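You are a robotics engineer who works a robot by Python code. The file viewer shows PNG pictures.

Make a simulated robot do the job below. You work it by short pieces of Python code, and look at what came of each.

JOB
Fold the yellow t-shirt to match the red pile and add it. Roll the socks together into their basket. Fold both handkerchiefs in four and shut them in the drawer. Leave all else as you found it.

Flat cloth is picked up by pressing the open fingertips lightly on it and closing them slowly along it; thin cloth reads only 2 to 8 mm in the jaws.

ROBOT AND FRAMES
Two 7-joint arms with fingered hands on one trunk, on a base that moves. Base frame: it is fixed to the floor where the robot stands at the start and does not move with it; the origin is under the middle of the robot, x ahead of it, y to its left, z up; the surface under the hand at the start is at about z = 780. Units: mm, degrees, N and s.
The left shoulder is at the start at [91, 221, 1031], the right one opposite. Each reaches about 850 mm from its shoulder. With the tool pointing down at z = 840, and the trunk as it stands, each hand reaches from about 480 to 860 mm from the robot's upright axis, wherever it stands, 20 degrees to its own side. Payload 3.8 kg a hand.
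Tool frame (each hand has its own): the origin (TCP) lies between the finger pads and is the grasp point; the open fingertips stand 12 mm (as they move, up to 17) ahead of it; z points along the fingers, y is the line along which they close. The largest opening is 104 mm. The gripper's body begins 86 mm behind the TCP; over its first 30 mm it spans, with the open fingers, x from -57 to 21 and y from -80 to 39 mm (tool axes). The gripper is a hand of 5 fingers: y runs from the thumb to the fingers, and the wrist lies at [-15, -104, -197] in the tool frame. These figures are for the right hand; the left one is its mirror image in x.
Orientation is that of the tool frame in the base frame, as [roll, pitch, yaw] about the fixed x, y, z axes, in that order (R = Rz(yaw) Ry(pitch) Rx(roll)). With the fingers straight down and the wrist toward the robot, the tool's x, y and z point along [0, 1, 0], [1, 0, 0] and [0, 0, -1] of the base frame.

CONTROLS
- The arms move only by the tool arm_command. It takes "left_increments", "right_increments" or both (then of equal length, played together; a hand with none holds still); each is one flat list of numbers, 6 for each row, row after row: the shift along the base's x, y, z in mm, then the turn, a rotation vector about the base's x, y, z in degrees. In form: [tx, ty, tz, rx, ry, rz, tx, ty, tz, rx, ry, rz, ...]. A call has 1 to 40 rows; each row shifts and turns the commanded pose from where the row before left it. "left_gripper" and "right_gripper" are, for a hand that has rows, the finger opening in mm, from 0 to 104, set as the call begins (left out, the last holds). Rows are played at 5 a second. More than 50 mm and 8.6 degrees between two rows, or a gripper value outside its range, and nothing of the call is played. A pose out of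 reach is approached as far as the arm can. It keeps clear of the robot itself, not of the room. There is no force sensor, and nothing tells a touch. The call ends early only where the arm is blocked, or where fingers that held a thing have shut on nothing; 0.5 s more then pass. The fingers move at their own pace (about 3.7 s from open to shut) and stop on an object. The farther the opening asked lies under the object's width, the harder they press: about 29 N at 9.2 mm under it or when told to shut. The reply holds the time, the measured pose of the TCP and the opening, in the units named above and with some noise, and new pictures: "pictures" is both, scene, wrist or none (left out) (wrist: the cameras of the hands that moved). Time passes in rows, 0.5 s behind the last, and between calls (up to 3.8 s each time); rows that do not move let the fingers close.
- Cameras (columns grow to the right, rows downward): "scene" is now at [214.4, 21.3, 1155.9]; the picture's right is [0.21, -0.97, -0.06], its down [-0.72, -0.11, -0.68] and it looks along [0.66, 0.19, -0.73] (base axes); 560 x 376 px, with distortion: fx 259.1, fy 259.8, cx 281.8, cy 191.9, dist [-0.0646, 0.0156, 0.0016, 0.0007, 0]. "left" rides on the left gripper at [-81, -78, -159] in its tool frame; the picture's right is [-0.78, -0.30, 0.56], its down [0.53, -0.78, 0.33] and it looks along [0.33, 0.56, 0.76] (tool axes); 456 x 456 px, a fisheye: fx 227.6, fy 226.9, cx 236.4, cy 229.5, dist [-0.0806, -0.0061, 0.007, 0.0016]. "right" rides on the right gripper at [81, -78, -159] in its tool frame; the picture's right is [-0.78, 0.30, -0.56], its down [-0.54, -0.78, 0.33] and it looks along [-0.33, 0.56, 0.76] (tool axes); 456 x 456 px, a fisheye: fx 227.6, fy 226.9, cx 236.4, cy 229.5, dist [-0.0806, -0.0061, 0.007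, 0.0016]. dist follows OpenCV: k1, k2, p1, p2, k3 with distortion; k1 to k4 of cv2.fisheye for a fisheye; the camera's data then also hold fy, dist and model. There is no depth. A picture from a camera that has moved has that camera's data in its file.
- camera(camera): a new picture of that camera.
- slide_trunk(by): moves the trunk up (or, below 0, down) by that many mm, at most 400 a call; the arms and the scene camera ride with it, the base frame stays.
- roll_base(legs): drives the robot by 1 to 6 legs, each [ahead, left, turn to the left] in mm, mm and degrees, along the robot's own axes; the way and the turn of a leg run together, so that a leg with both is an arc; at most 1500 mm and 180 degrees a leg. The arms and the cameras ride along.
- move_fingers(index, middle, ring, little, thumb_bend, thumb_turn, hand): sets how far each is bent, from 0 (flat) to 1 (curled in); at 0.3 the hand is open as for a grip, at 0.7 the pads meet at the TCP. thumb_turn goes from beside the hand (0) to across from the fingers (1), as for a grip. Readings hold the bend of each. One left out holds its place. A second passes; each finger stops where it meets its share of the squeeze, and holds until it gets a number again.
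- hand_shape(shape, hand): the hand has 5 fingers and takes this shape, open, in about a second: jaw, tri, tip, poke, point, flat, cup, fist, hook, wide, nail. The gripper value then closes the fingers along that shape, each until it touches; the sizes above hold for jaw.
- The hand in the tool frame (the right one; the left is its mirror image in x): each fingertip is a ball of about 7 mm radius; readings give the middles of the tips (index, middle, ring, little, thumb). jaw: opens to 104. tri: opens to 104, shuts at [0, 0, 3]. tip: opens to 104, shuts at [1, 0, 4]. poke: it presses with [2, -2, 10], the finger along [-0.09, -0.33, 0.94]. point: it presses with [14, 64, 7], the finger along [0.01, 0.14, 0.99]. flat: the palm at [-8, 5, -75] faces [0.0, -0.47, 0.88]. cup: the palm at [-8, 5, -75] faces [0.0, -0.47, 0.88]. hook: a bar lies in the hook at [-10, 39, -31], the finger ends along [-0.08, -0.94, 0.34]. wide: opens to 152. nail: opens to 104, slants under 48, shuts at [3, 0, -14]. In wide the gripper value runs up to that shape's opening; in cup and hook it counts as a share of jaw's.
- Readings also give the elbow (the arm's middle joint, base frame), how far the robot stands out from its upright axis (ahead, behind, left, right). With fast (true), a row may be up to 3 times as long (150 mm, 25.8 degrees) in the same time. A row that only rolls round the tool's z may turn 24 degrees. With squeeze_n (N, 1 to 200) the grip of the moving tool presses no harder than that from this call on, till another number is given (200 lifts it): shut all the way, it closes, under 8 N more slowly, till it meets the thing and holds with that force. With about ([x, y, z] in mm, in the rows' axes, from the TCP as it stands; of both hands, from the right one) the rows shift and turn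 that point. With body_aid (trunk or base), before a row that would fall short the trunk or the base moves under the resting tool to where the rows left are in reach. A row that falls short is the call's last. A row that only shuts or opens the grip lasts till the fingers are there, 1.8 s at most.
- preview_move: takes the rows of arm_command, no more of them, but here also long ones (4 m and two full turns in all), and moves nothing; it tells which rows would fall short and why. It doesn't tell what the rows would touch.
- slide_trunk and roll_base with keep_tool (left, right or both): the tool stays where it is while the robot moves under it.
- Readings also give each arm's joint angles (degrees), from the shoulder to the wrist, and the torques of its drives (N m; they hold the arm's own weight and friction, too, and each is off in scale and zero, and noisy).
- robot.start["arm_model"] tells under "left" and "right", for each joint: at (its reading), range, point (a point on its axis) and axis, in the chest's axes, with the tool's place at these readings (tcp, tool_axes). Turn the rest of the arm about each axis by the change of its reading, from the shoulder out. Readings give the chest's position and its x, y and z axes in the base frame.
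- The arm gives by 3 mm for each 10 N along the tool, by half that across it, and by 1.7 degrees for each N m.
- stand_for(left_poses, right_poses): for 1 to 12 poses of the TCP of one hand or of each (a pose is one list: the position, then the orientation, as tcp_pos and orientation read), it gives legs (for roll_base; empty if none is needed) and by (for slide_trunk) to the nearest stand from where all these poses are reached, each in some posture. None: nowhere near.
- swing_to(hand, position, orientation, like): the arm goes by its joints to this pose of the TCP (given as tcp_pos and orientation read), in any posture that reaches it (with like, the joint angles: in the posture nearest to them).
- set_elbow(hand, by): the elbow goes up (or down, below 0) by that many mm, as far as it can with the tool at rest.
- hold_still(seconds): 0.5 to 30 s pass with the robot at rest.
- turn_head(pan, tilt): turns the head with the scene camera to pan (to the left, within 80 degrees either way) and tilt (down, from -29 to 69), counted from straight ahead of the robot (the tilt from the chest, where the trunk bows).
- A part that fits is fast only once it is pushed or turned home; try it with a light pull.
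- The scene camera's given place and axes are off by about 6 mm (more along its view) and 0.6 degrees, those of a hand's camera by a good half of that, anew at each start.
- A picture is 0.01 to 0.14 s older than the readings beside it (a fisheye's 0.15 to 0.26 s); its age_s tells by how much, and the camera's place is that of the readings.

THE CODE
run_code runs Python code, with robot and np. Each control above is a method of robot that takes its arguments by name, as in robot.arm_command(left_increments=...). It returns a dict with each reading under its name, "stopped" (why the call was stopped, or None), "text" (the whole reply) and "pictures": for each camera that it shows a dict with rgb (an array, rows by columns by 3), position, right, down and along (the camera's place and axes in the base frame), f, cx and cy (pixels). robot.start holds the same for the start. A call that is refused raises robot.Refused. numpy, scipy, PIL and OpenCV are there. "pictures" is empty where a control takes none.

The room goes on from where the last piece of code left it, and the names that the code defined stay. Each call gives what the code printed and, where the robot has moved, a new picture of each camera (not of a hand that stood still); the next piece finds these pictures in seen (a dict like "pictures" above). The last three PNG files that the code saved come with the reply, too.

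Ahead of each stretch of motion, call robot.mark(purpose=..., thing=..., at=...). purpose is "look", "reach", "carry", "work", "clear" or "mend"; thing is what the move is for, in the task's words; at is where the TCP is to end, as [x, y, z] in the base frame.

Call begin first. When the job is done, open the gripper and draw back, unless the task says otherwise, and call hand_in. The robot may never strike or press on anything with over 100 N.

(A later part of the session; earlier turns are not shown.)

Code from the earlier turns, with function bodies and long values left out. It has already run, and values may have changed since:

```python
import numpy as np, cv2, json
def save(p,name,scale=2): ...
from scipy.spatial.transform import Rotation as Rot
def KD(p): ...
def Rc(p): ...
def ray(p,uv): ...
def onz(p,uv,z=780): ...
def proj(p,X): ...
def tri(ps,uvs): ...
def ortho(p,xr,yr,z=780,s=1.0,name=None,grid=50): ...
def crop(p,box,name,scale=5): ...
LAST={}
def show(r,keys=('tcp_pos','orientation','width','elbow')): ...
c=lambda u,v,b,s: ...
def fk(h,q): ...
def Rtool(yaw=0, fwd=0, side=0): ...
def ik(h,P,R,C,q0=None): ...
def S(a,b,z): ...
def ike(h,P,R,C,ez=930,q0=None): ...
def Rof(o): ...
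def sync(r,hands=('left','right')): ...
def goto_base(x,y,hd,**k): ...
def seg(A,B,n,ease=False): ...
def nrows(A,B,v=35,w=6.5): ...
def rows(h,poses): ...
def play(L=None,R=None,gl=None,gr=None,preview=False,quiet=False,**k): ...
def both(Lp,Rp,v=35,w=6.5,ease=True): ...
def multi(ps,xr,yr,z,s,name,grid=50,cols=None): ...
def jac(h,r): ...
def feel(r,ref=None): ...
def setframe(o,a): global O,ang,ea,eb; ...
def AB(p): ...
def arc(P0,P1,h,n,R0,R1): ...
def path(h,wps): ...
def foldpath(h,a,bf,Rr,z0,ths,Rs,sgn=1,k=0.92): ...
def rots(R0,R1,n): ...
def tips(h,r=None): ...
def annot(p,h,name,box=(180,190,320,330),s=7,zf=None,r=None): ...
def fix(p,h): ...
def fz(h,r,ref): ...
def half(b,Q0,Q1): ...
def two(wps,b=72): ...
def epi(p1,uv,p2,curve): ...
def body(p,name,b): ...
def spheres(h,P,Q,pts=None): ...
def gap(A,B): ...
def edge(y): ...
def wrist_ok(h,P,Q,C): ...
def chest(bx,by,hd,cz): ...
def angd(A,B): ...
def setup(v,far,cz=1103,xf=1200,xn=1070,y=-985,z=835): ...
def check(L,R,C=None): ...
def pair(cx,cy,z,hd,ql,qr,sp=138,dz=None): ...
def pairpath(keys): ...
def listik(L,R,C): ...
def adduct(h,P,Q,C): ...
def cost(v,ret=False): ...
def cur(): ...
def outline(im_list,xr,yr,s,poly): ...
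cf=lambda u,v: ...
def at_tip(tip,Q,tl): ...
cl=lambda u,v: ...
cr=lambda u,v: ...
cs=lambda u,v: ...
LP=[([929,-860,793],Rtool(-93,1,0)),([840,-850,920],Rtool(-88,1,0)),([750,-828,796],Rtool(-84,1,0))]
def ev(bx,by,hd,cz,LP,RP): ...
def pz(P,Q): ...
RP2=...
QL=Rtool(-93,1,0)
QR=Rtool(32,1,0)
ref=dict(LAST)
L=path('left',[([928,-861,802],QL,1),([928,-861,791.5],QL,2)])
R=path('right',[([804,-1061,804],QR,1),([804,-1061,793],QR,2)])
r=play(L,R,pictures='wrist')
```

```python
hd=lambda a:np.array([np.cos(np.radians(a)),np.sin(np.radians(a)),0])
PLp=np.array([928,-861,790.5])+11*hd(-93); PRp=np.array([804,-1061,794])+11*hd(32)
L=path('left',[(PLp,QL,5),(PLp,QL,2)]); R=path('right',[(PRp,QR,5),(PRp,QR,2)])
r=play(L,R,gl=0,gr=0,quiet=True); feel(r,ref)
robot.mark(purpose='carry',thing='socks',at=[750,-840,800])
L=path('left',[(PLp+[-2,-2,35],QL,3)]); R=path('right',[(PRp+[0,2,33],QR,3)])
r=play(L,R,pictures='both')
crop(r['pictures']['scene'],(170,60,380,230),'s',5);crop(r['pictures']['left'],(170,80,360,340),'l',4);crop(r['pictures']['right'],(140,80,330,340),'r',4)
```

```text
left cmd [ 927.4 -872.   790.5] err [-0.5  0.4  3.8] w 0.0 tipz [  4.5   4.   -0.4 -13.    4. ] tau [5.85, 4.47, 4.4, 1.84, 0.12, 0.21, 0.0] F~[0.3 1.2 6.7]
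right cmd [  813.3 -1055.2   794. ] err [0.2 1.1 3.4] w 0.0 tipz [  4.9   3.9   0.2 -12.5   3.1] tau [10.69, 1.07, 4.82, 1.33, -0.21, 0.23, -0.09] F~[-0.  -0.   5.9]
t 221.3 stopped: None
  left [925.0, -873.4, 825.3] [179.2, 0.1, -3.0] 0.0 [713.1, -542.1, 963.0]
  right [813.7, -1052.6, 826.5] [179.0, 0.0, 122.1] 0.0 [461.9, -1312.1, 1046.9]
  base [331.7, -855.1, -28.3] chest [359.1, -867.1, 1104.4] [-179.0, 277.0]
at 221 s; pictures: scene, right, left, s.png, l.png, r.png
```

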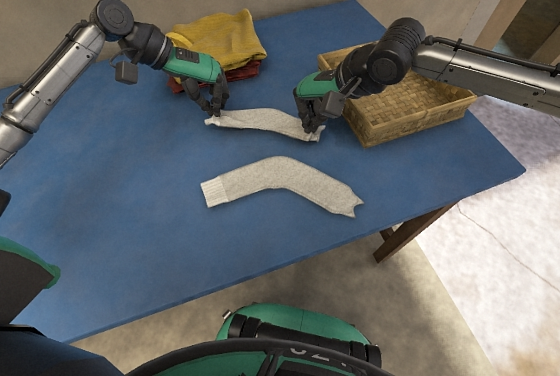

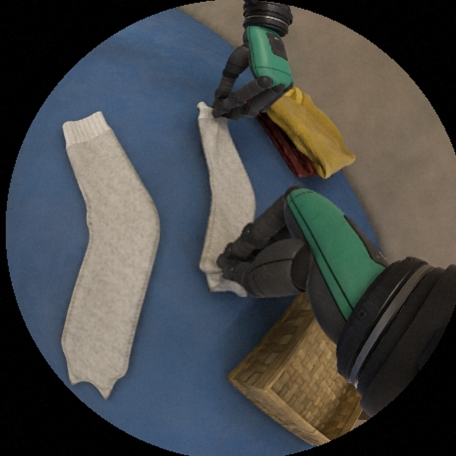

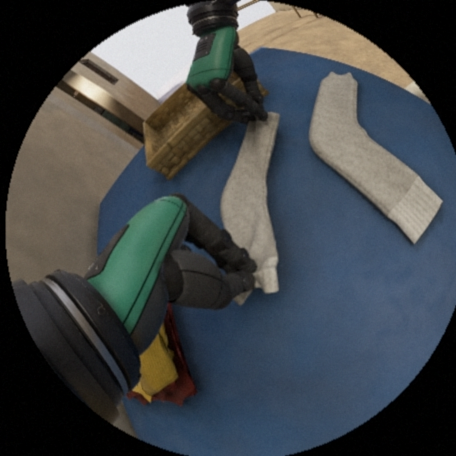

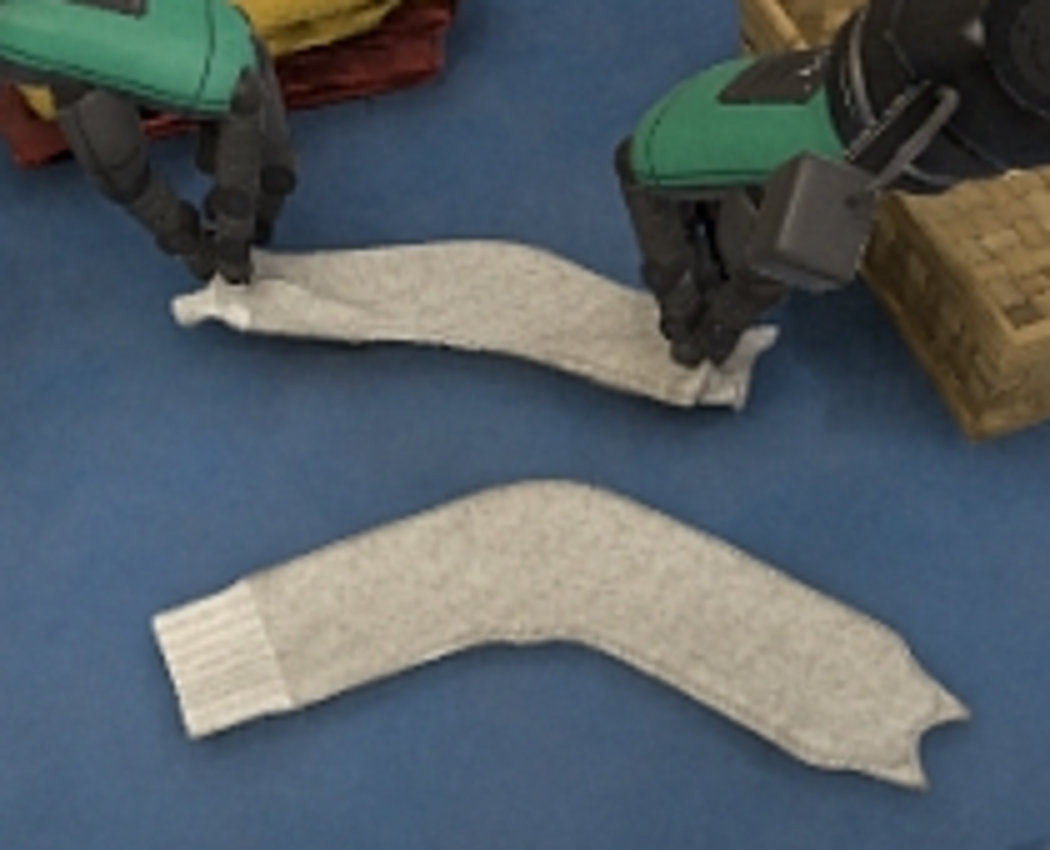

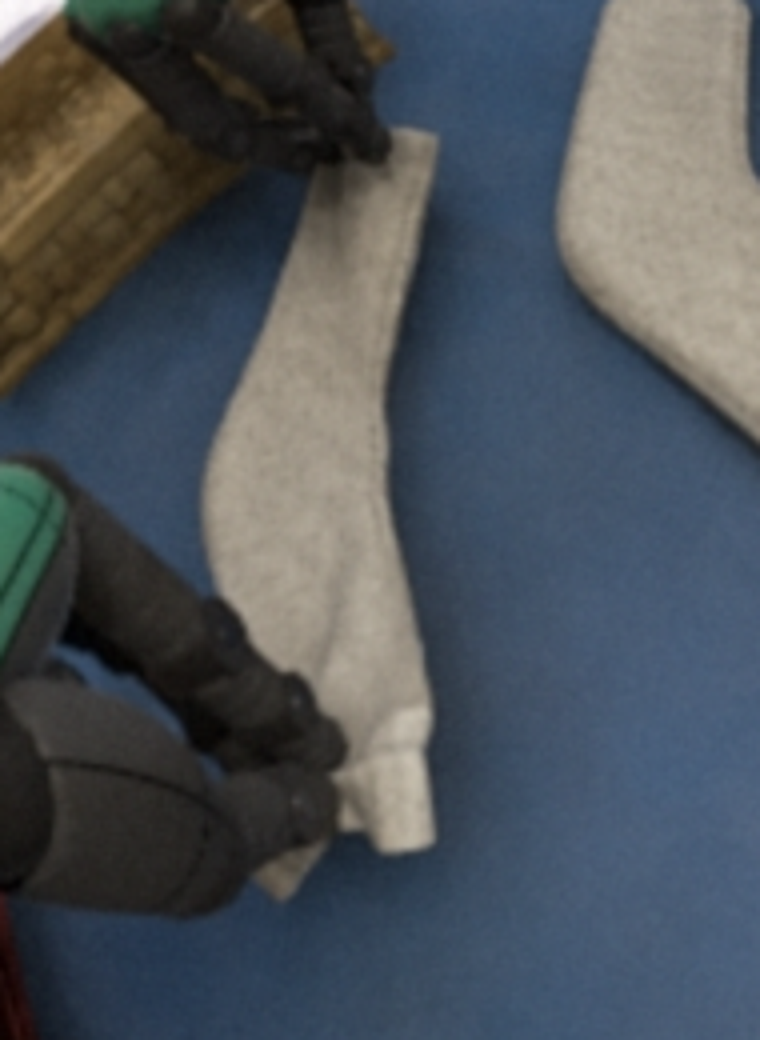

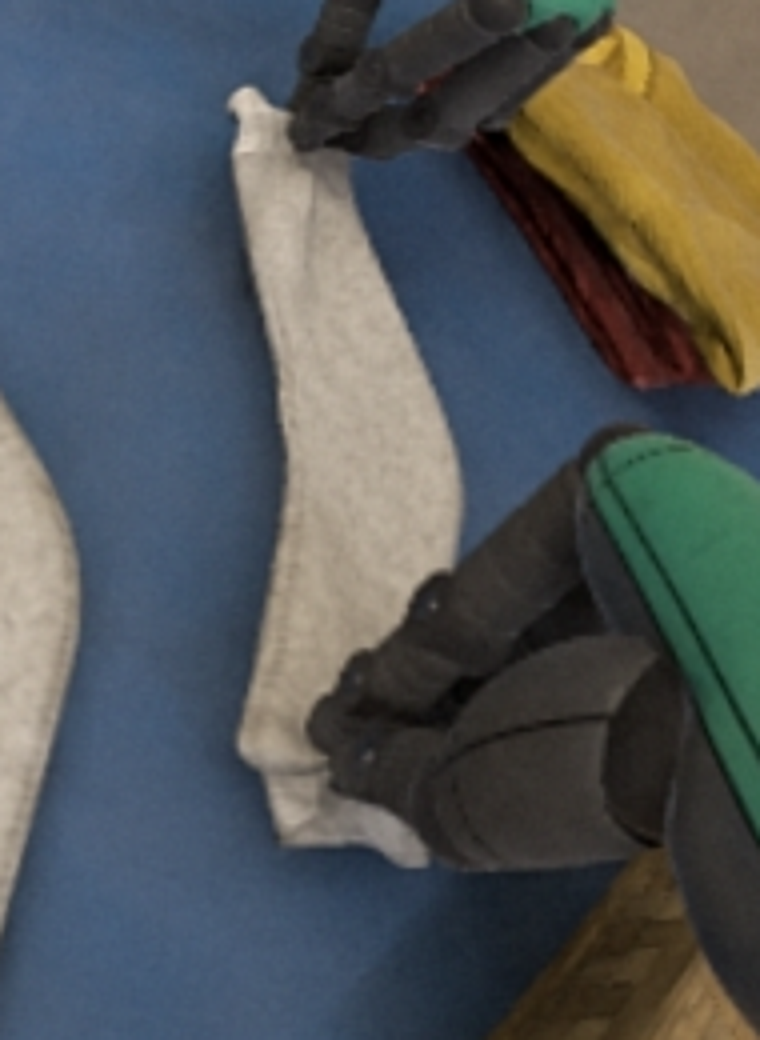

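```python
QL2=Rtool(-84,1,0); QR2=Rtool(41,1,0)
TL=np.array([757,-849,800.]); TR=np.array([675,-1045,802.])
L=path('left',[([905,-870,870],Rtool(-92,1,0),2),([820,-857,885],Rtool(-87,1,0),3),(TL+[14,-3,60],QL2,3),(TL+[6,-2,32],QL2,2)])
R=path('right',[([797,-1052,872],Rtool(33,1,0),2),([728,-1048,887],Rtool(38,1,0),3),(TR+[14,-3,60],QR2,3),(TR+[6,-1,32],QR2,2)])
print([round(np.linalg.norm(a[0]-b[0])) for a,b in zip(L,R)]); check(L,R); r=play(L,R,preview=True)
if 'every row' in r['text']:
    r=play(L,R,pictures='both')
    PS=r['pictures']['scene'];PL=fix(r['pictures']['left'],'left');PR=fix(r['pictures']['right'],'right')
    crop(PS,(170,90,400,250),'s',5); multi([PL,PR],(580,880),(-1130,-780),788,2.2,'m')
```

```text
[211, 212, 212, 212, 212, 212, 212, 212, 212, 212]
gaps [113, 113, 113, 113, 113, 113, 113, 114, 113, 113] min elbow z [ 970 1053] ik err 0
every row is in reach
left fingertips at the last pose, as now bent (base frame): [[755.0, -855.0, 827.0], [771.0, -853.0, 827.0], [790.0, -848.0, 831.0], [805.0, -848.0, 844.0], [761.0, -844.0, 828.0]]
right fingertips at the last pose, as now bent (base frame): [[679.0, -1038.0, 830.0], [693.0, -1054.0, 830.0], [699.0, -1067.0, 833.0], [711.0, -1077.0, 846.0], [681.0, -1048.0, 832.0]]
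t 223.7 stopped: None
  left [762.9, -851.3, 831.2] [178.9, -0.2, 6.2] 0.0 [658.8, -448.9, 1131.8]
  right [681.6, -1045.3, 833.1] [178.9, -0.2, 131.1] 0.0 [375.0, -1357.8, 1052.9]
  base [331.8, -855.1, -28.3] chest [359.6, -867.8, 1102.9] [-179.0, 277.0]
at 224 s; pictures: scene, right, left, s.png, m.png
```

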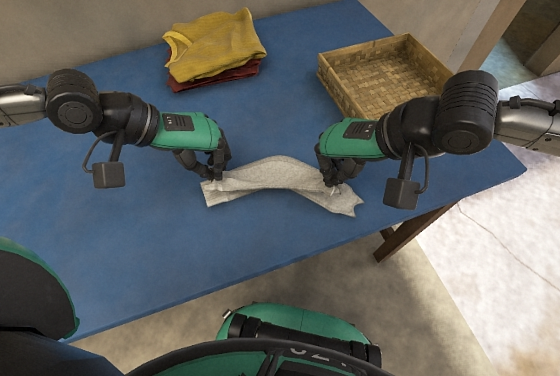

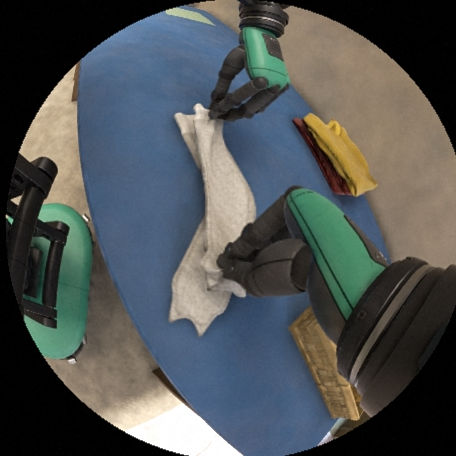

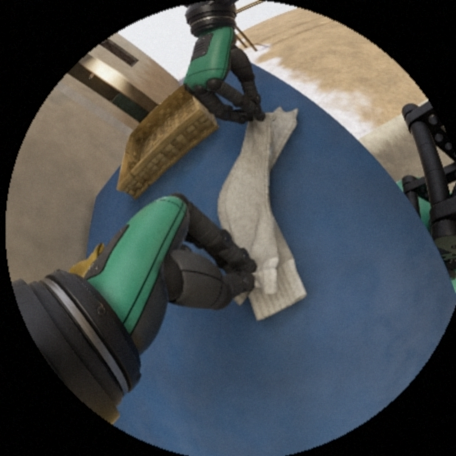

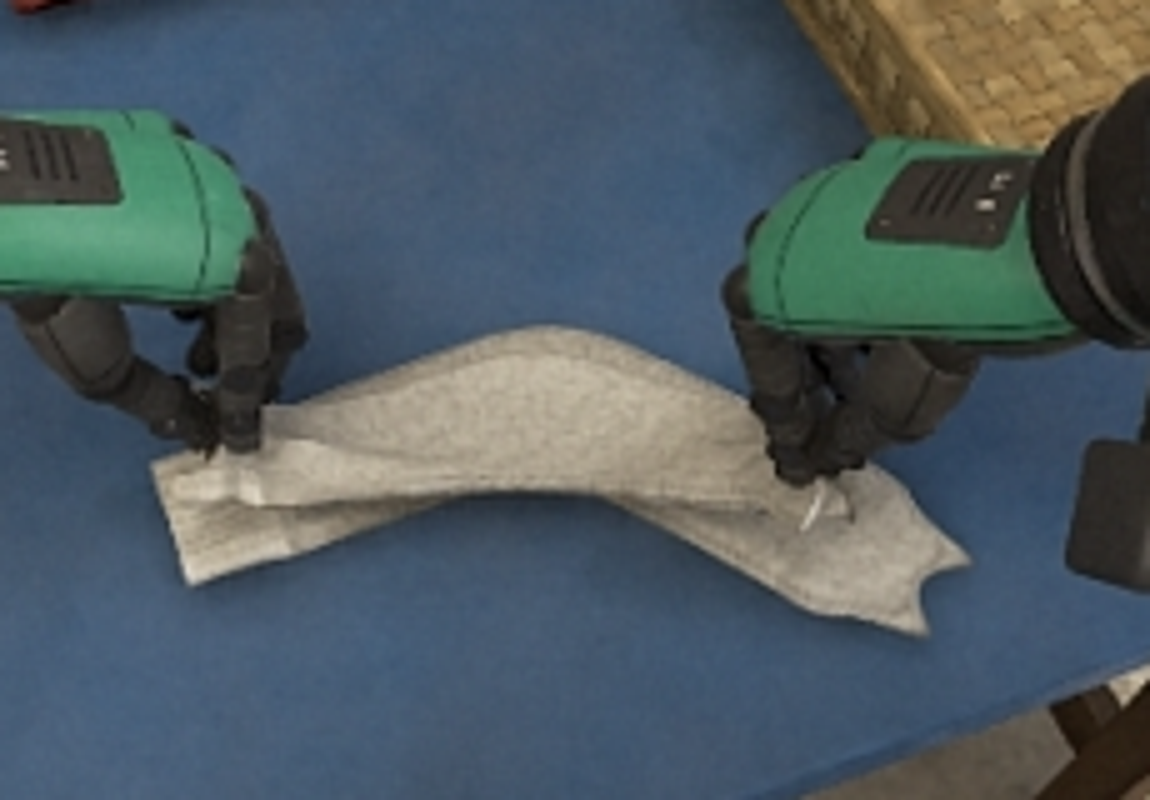

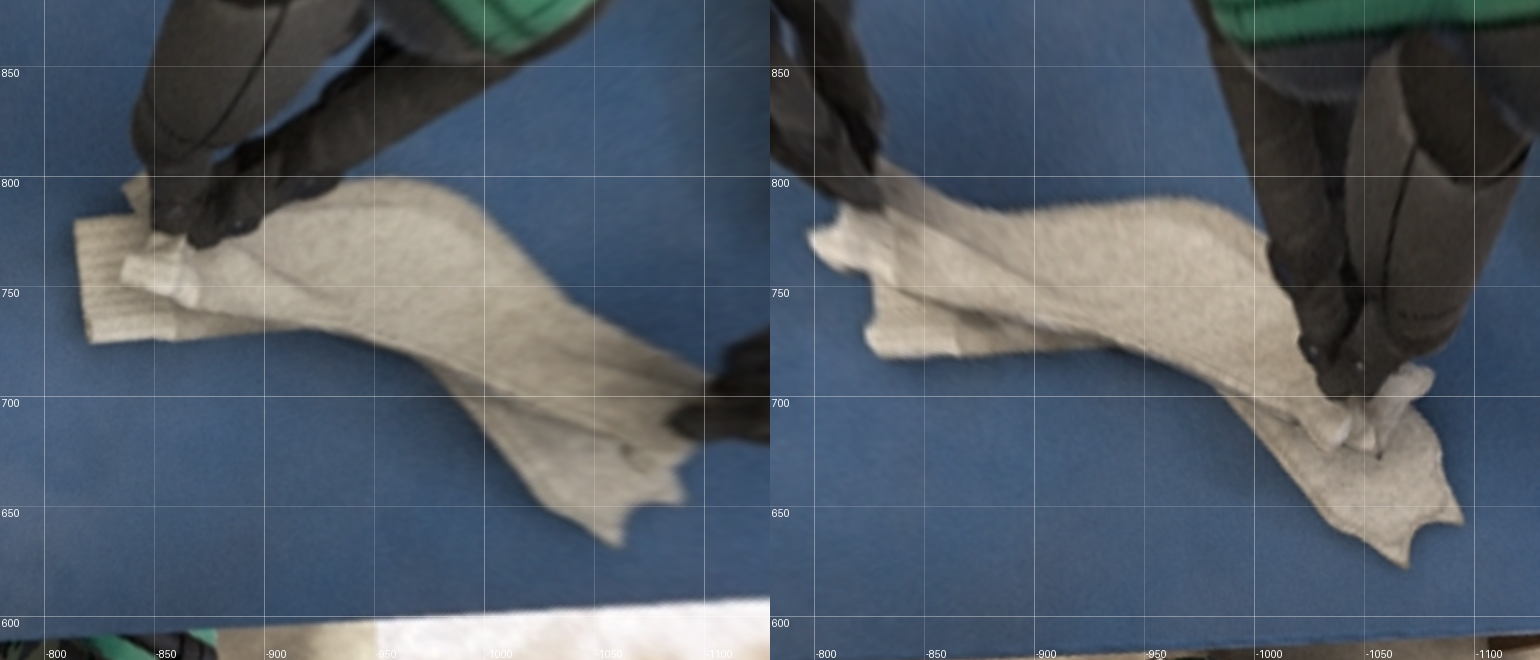

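```python
ref=dict(LAST)
L=path('left',[(TL+[1,0,12],QL2,1),(TL+[0,0,1],QL2,2)]); R=path('right',[(TR+[1,0,12],QR2,1),(TR+[0,0,1],QR2,2)])
r=play(L,R,quiet=True); feel(r,ref)
robot.mark(purpose='clear',thing='socks',at=[757,-835,850])
L=path('left',[(TL-10*hd(-84)+[0,0,1],QL2,5),(TL-11*hd(-84)+[0,0,1],QL2,1),(TL-12*hd(-84)+[0,0,25],QL2,2),(TL-40*hd(-84)+[0,0,60],QL2,2)])
R=path('right',[(TR-10*hd(41)+[0,0,1],QR2,5),(TR-11*hd(41)+[0,0,1],QR2,1),(TR-11*hd(41)+[0,0,22],QR2,2),(TR-14*hd(41)+[0,0,36],QR2,2)])
r=play(L,R,gl=32,gr=34,pictures='both')
PS=r['pictures']['scene'];PL=fix(r['pictures']['left'],'left');PR=fix(r['pictures']['right'],'right')
crop(PS,(170,90,400,250),'s',5); multi([PL,PR],(580,880),(-1130,-780),788,2.2,'m'); annot(PR,'right','r',box=(140,180,310,350),s=6,zf=786)
```

```text
left cmd [ 757. -849.  801.] err [ 0.4  0.  -0.6] w 0.0 tipz [  3.9   4.5  -0.4 -13.    3.2] tau [3.69, 5.6, 5.83, 1.23, -0.05, 0.58, 0.09] F~[0.2 1.9 2.5]
right cmd [  675. -1045.   803.] err [ 0.8  0.6 -0.3] w 0.0 tipz [  4.7   5.2   0.2 -12.5   2.7] tau [9.1, 1.07, 5.91, 2.04, -0.3, 0.73, -0.1] F~[-0.8 -0.5  2.2]
t 227.4 stopped: None
  left [752.4, -809.6, 859.1] [178.9, -0.2, 6.4] 33.6 [613.3, -446.0, 1208.0]
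  right [664.6, -1053.1, 837.4] [178.8, -0.1, 131.1] 35.1 [356.2, -1364.1, 1053.9]
  base [331.7, -855.1, -28.3] chest [359.3, -867.7, 1102.9] [-179.0, 277.0]
at 227 s; pictures: scene, right, left, s.png, m.png, r.png
```

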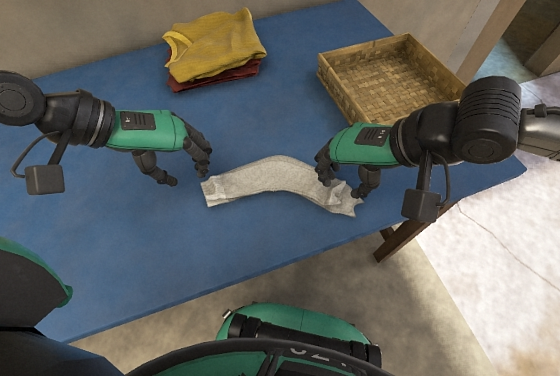

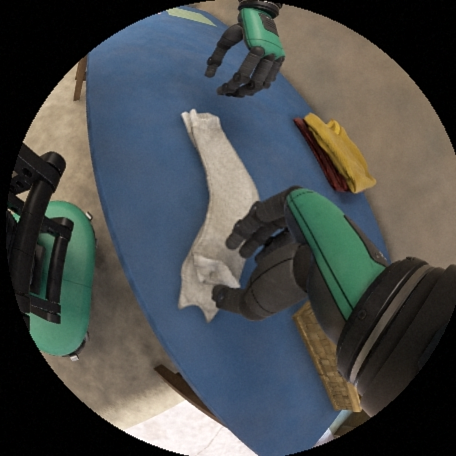

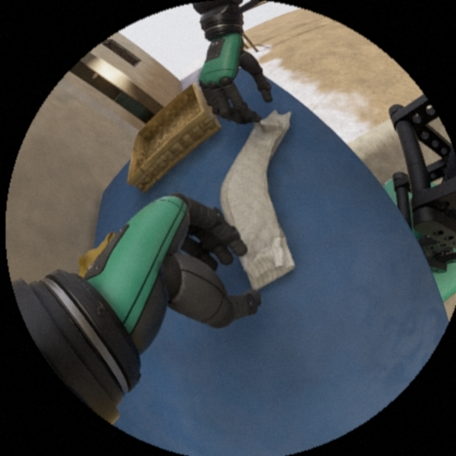

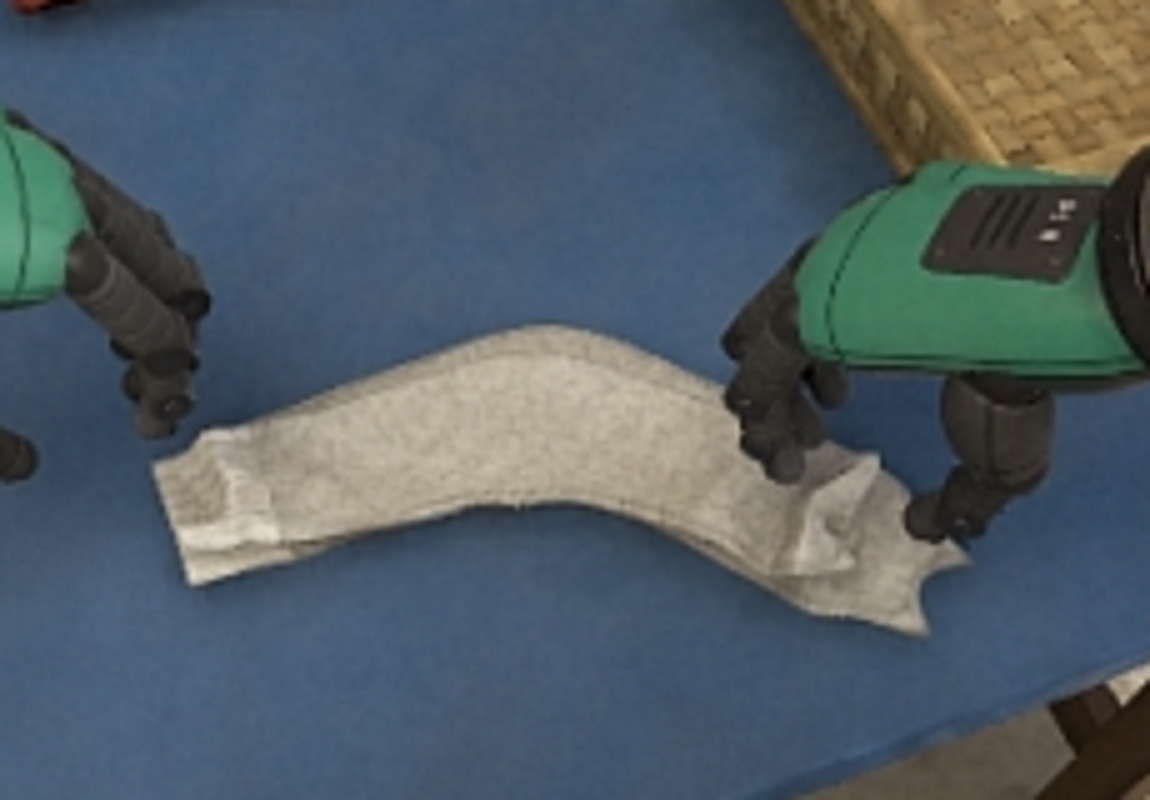

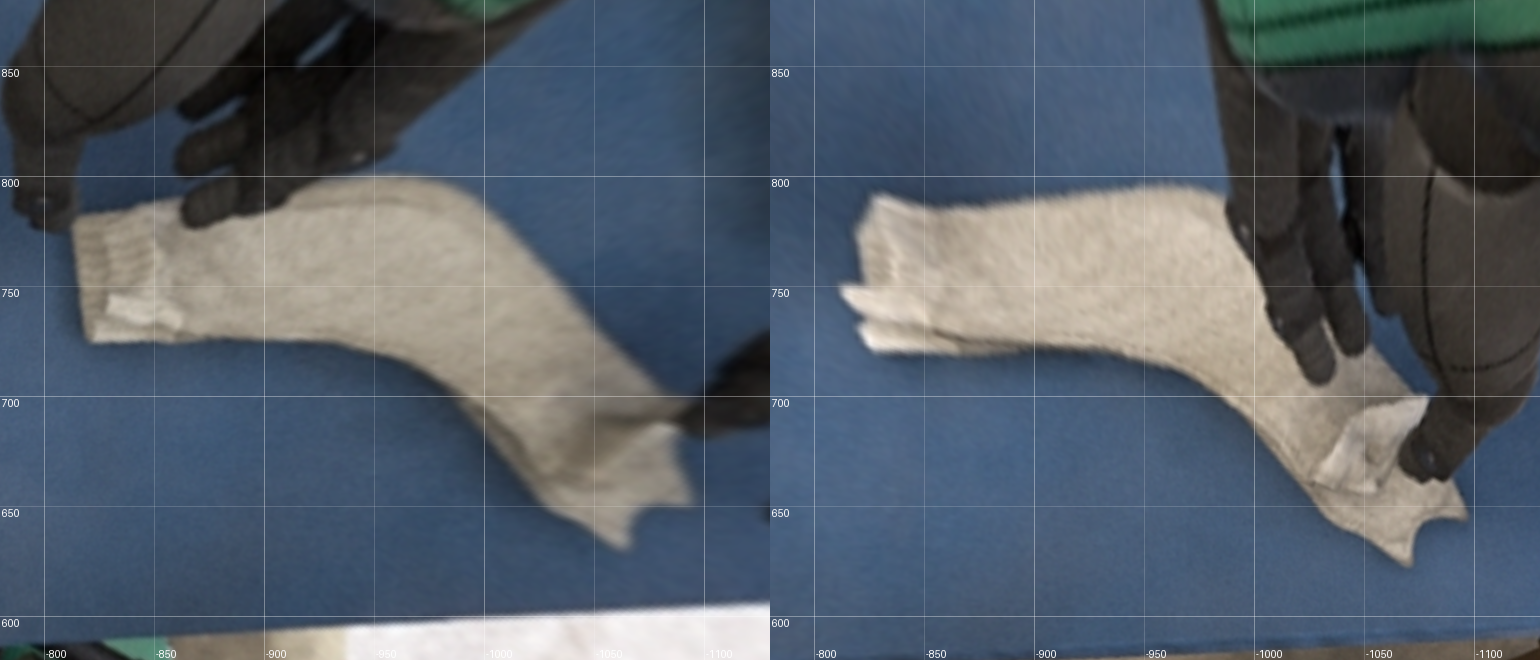

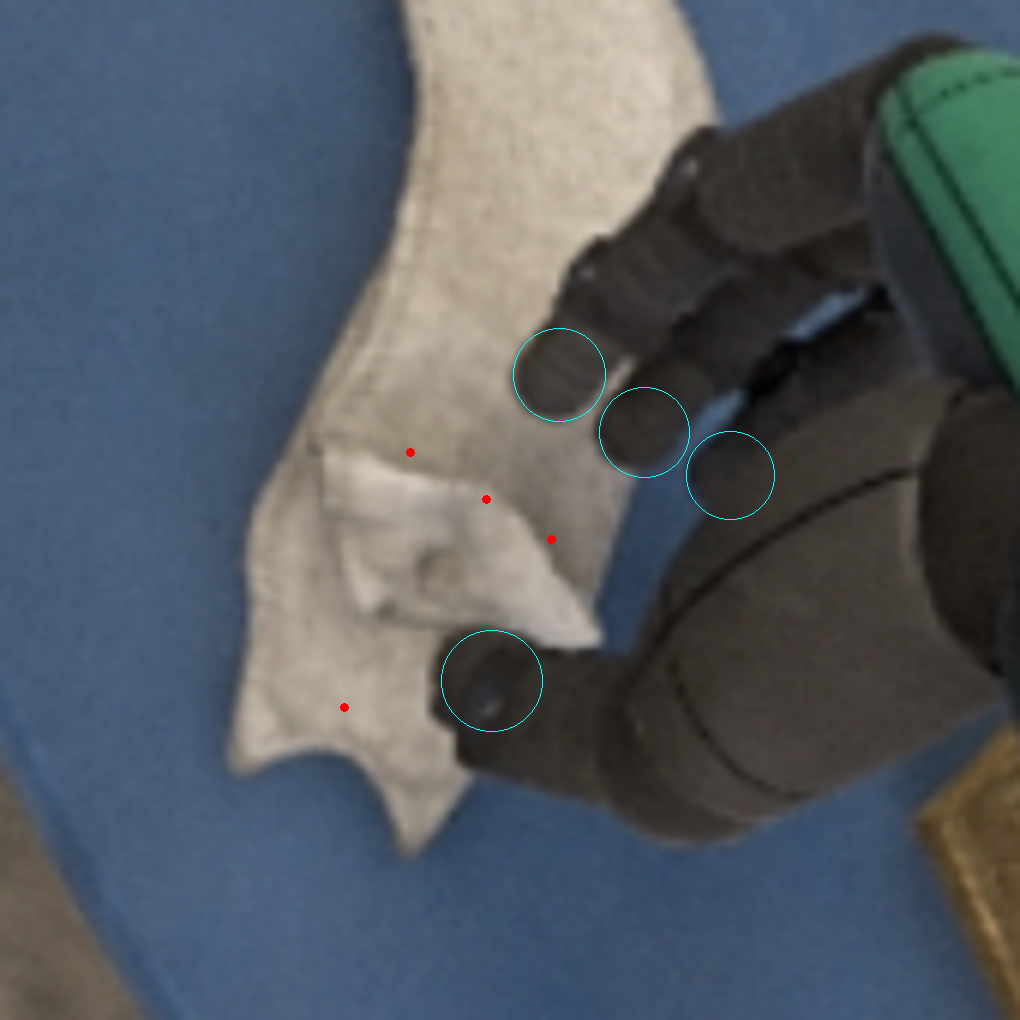

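```python
robot.mark(purpose='work',thing='socks',at=[668,-1057,796])
N0=np.array([647.,-1075,0]); D0=hd(42)
def SK(s,z,lat=0): return N0+s*D0+lat*hd(132)+[0,0,z]
print('tips s',((tips('right')-N0)@D0).round(1),'lat',((tips('right')-N0)@hd(132)).round(1))
Q0=Rtool(42,4,0)
ref=dict(LAST)
R=path('right',[(SK(30,812,2),Q0,2),(SK(30,795.5,2),Q0,3)])
r=play(None,R,gr=38,pictures='wrist'); feel(r,ref)
print('tips s',((tips('right')-N0)@D0).round(1),tips('right')[:,2].round(1))
annot(fix(r['pictures']['right'],'right'),'right','r',box=(140,180,310,350),s=6)
```

```text
tips s [52.1 51.5 50.9 53.8  3.4] lat [ 10.   -7.1 -22.6 -39.    4.8]
t 228.9 stopped: None
  left [752.6, -809.6, 859.3] [179.0, -0.1, 6.4] 33.6 [614.0, -445.8, 1207.9]
  right [668.7, -1052.4, 797.2] [176.0, -0.1, 132.2] 38.9 [350.0, -1361.0, 1038.1]
  base [331.7, -855.1, -28.3] chest [358.6, -867.2, 1104.0] [-179.0, 277.0]
left cmd [ 752.8 -809.2  860. ] err [-0.2 -0.4 -0.7] w 33.6 tipz [  3.8   3.9   0.3 -12.7   3. ] tau [3.25, 5.52, 5.28, -0.56, 0.11, 0.49, -0.02] F~[ 1.  -0.1 -1.4]
right cmd [  668.  -1053.4   795.5] err [0.7 1.  1.7] w 38.9 tipz [  4.4   4.1  -0.6 -12.7   2.7] tau [7.92, 1.06, 4.34, 1.63, -0.11, 0.37, -0.09] F~[-0.5 -1.5  5.5]
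tips s [57.3 57.7 58.7 57.9  5.1] [794.6 794.9 799.7 811.7 792.7]
at 229 s; pictures: scene, right, r.png
```

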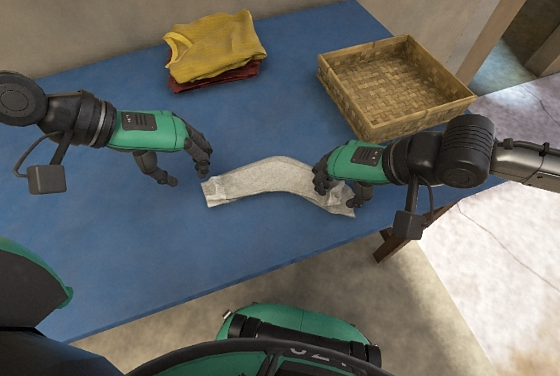

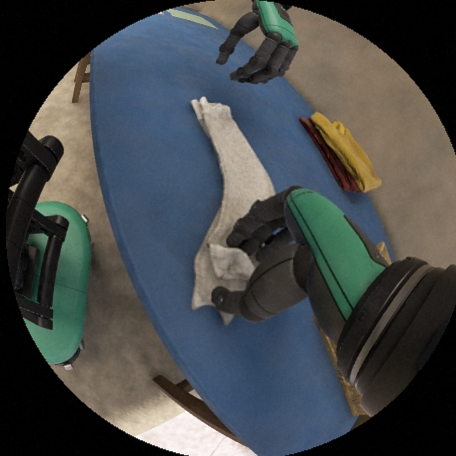

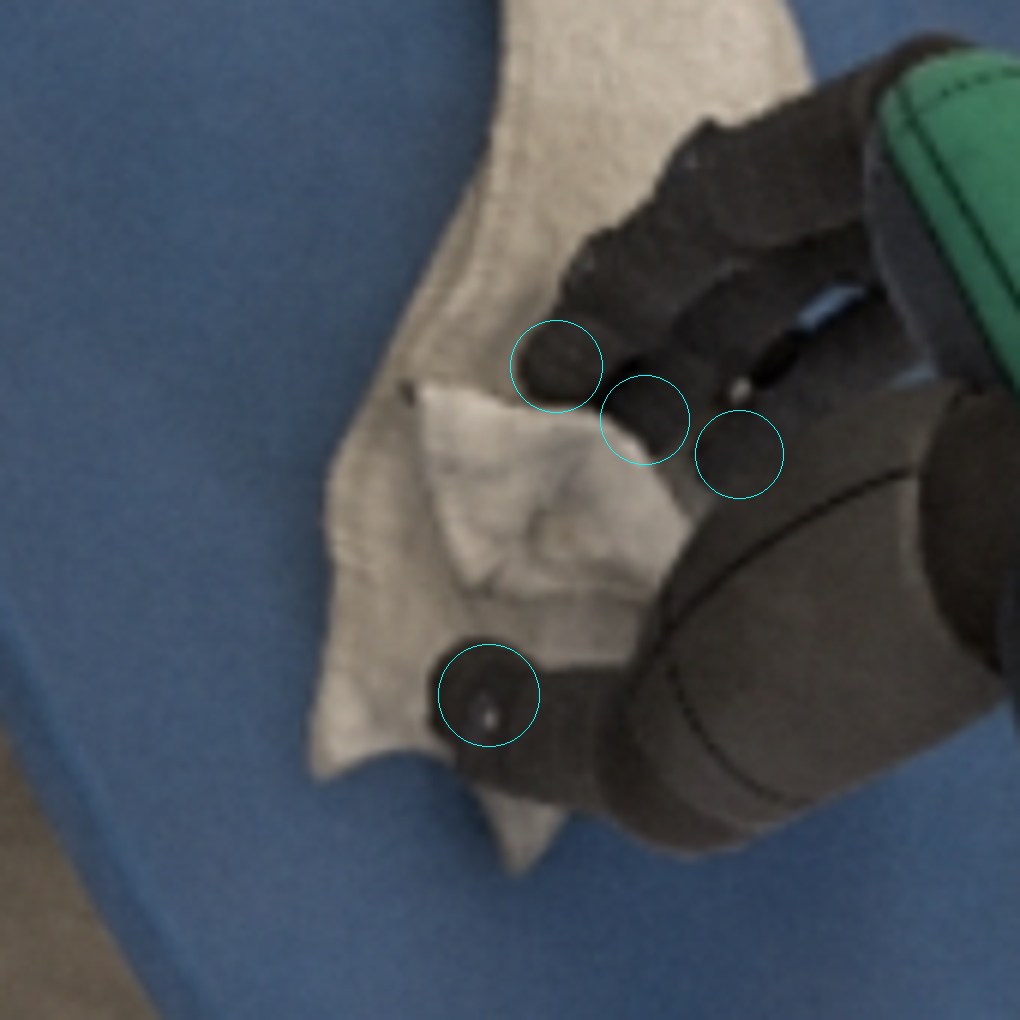

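```python
Q1=Rtool(42,8,0)
R=path('right',[(SK(44,794.5,2),Q1,7),(SK(44,795,2),Q1,2)])
r=play(None,R,gr=0,quiet=True); feel(r,ref)
R=path('right',[(SK(47,808,2),Rtool(42,0,0),1),(SK(53,820,2),Rtool(42,-8,0),1),(SK(61,828,2),Rtool(42,-16,0),1)])
r=play(None,R,pictures='wrist')
PL=robot.camera(camera='left')['pictures']['left'];PS=robot.camera(camera='scene')['pictures']['scene']
crop(PS,(260,130,400,240),'s',7); crop(r['pictures']['right'],(160,190,300,340),'r',6); crop(PL,(210,70,320,190),'l',7)
```

```text
left cmd [ 752.8 -809.2  860. ] err [-0.5 -0.5 -0.7] w 33.6 tipz [  3.8   3.9   0.3 -12.7   3. ] tau [3.37, 5.8, 5.38, -0.53, 0.13, 0.5, 0.0] F~[ 1.1 -0.6 -2.3]
right cmd [  678.4 -1044.1   795. ] err [0.9 1.  3.1] w 0.0 tipz [  3.7   5.4   0.  -11.5   1.6] tau [6.36, 1.83, 3.39, 1.31, -0.31, 0.02, -0.13] F~[-1.  -1.5  8.7]
t 232.4 stopped: None
  left [753.3, -809.6, 858.9] [179.0, -0.1, 6.4] 33.6 [614.0, -445.8, 1207.9]
  right [692.0, -1032.4, 827.8] [-163.8, -0.2, 131.9] 0.0 [452.0, -1323.0, 1067.9]
  base [331.8, -855.1, -28.3] chest [360.1, -867.1, 1103.5] [-179.0, 277.0]
at 234 s; pictures: scene, right, s.png, r.png, l.png
```

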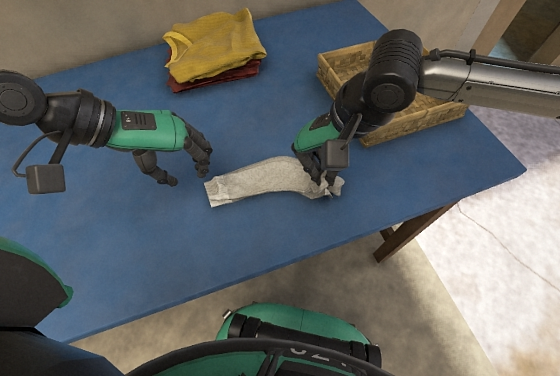

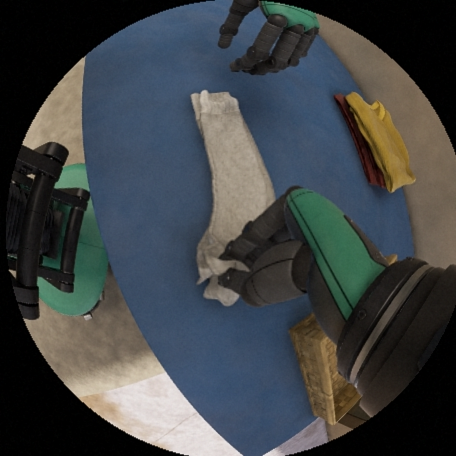

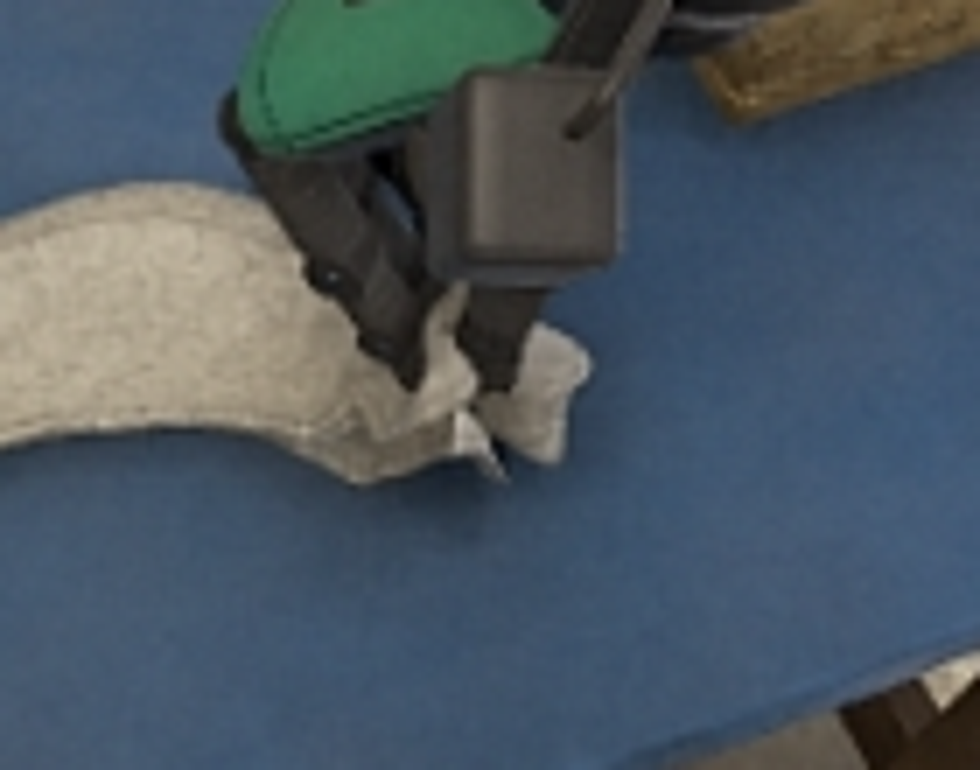

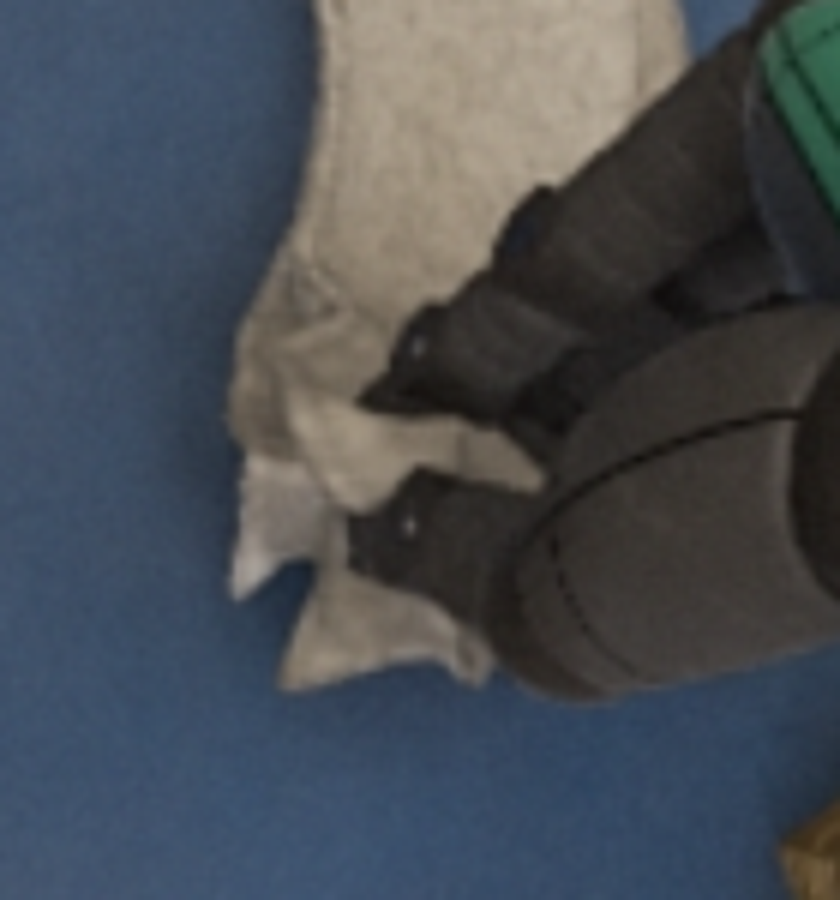

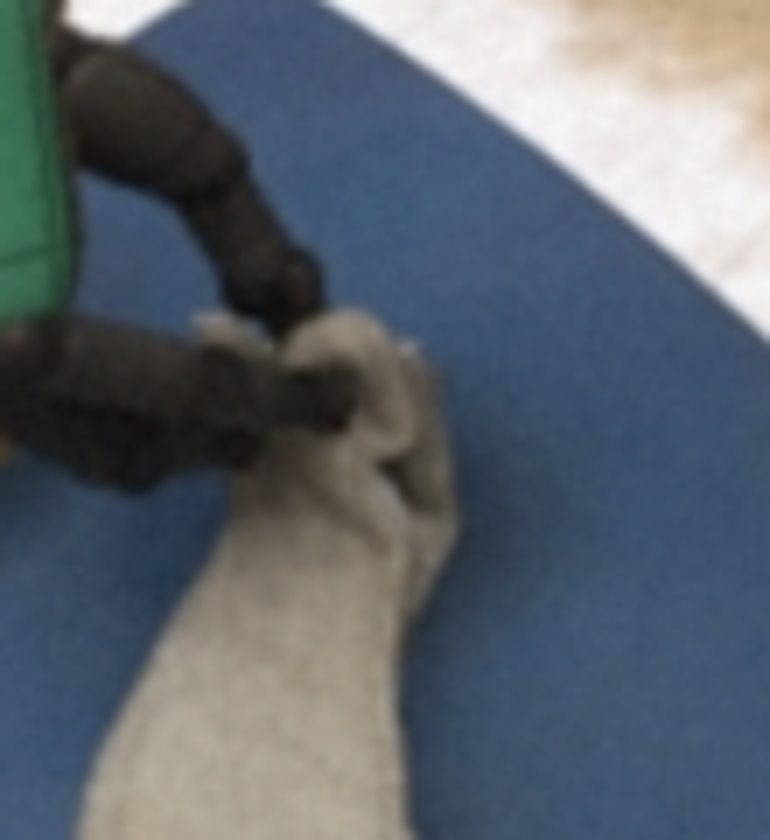

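```python
R=path('right',[(SK(74,838,2),Rtool(42,-23,0),1),(SK(90,842,2),Rtool(42,-30,0),1),(SK(106,839,2),Rtool(42,-36,0),1),(SK(118,830,2),Rtool(42,-41,0),1),(SK(124,820,2),Rtool(42,-44,0),1)])
check(None,R); r=play(None,R,preview=True)
def look3(boxs=(190,120,400,250),boxr=(150,150,310,340),boxl=(190,70,330,220)):
    global PL,PS,PR
    PL=fix(robot.camera(camera='left')['pictures']['left'],'left');PS=robot.camera(camera='scene')['pictures']['scene'];PR=fix(robot.camera(camera='right')['pictures']['right'],'right')
    crop(PS,boxs,'s',5); crop(PR,boxr,'r',5); crop(PL,boxl,'l',6)
if 'every row' in r['text']:
    r=play(None,R); look3()
```

```text
gaps [109, 89, 70, 52, 35] min elbow z [1157 1078] ik err 4
every row is in reach
right fingertips at the last pose, as now bent (base frame): [[734.0, -986.0, 813.0], [746.0, -1000.0, 814.0], [757.0, -1010.0, 820.0], [775.0, -1016.0, 827.0], [732.0, -996.0, 824.0]]
t 240.0 stopped: None
  left [752.8, -809.7, 859.2] [179.0, -0.1, 6.4] 33.6 [614.0, -445.8, 1207.9]
  right [738.8, -990.2, 819.5] [-135.8, 0.1, 131.9] 0.0 [560.9, -1187.0, 1075.8]
  base [331.7, -855.1, -28.3] chest [359.5, -867.5, 1103.6] [-179.0, 277.0]
at 242 s; pictures: scene, right, s.png, r.png, l.png
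```

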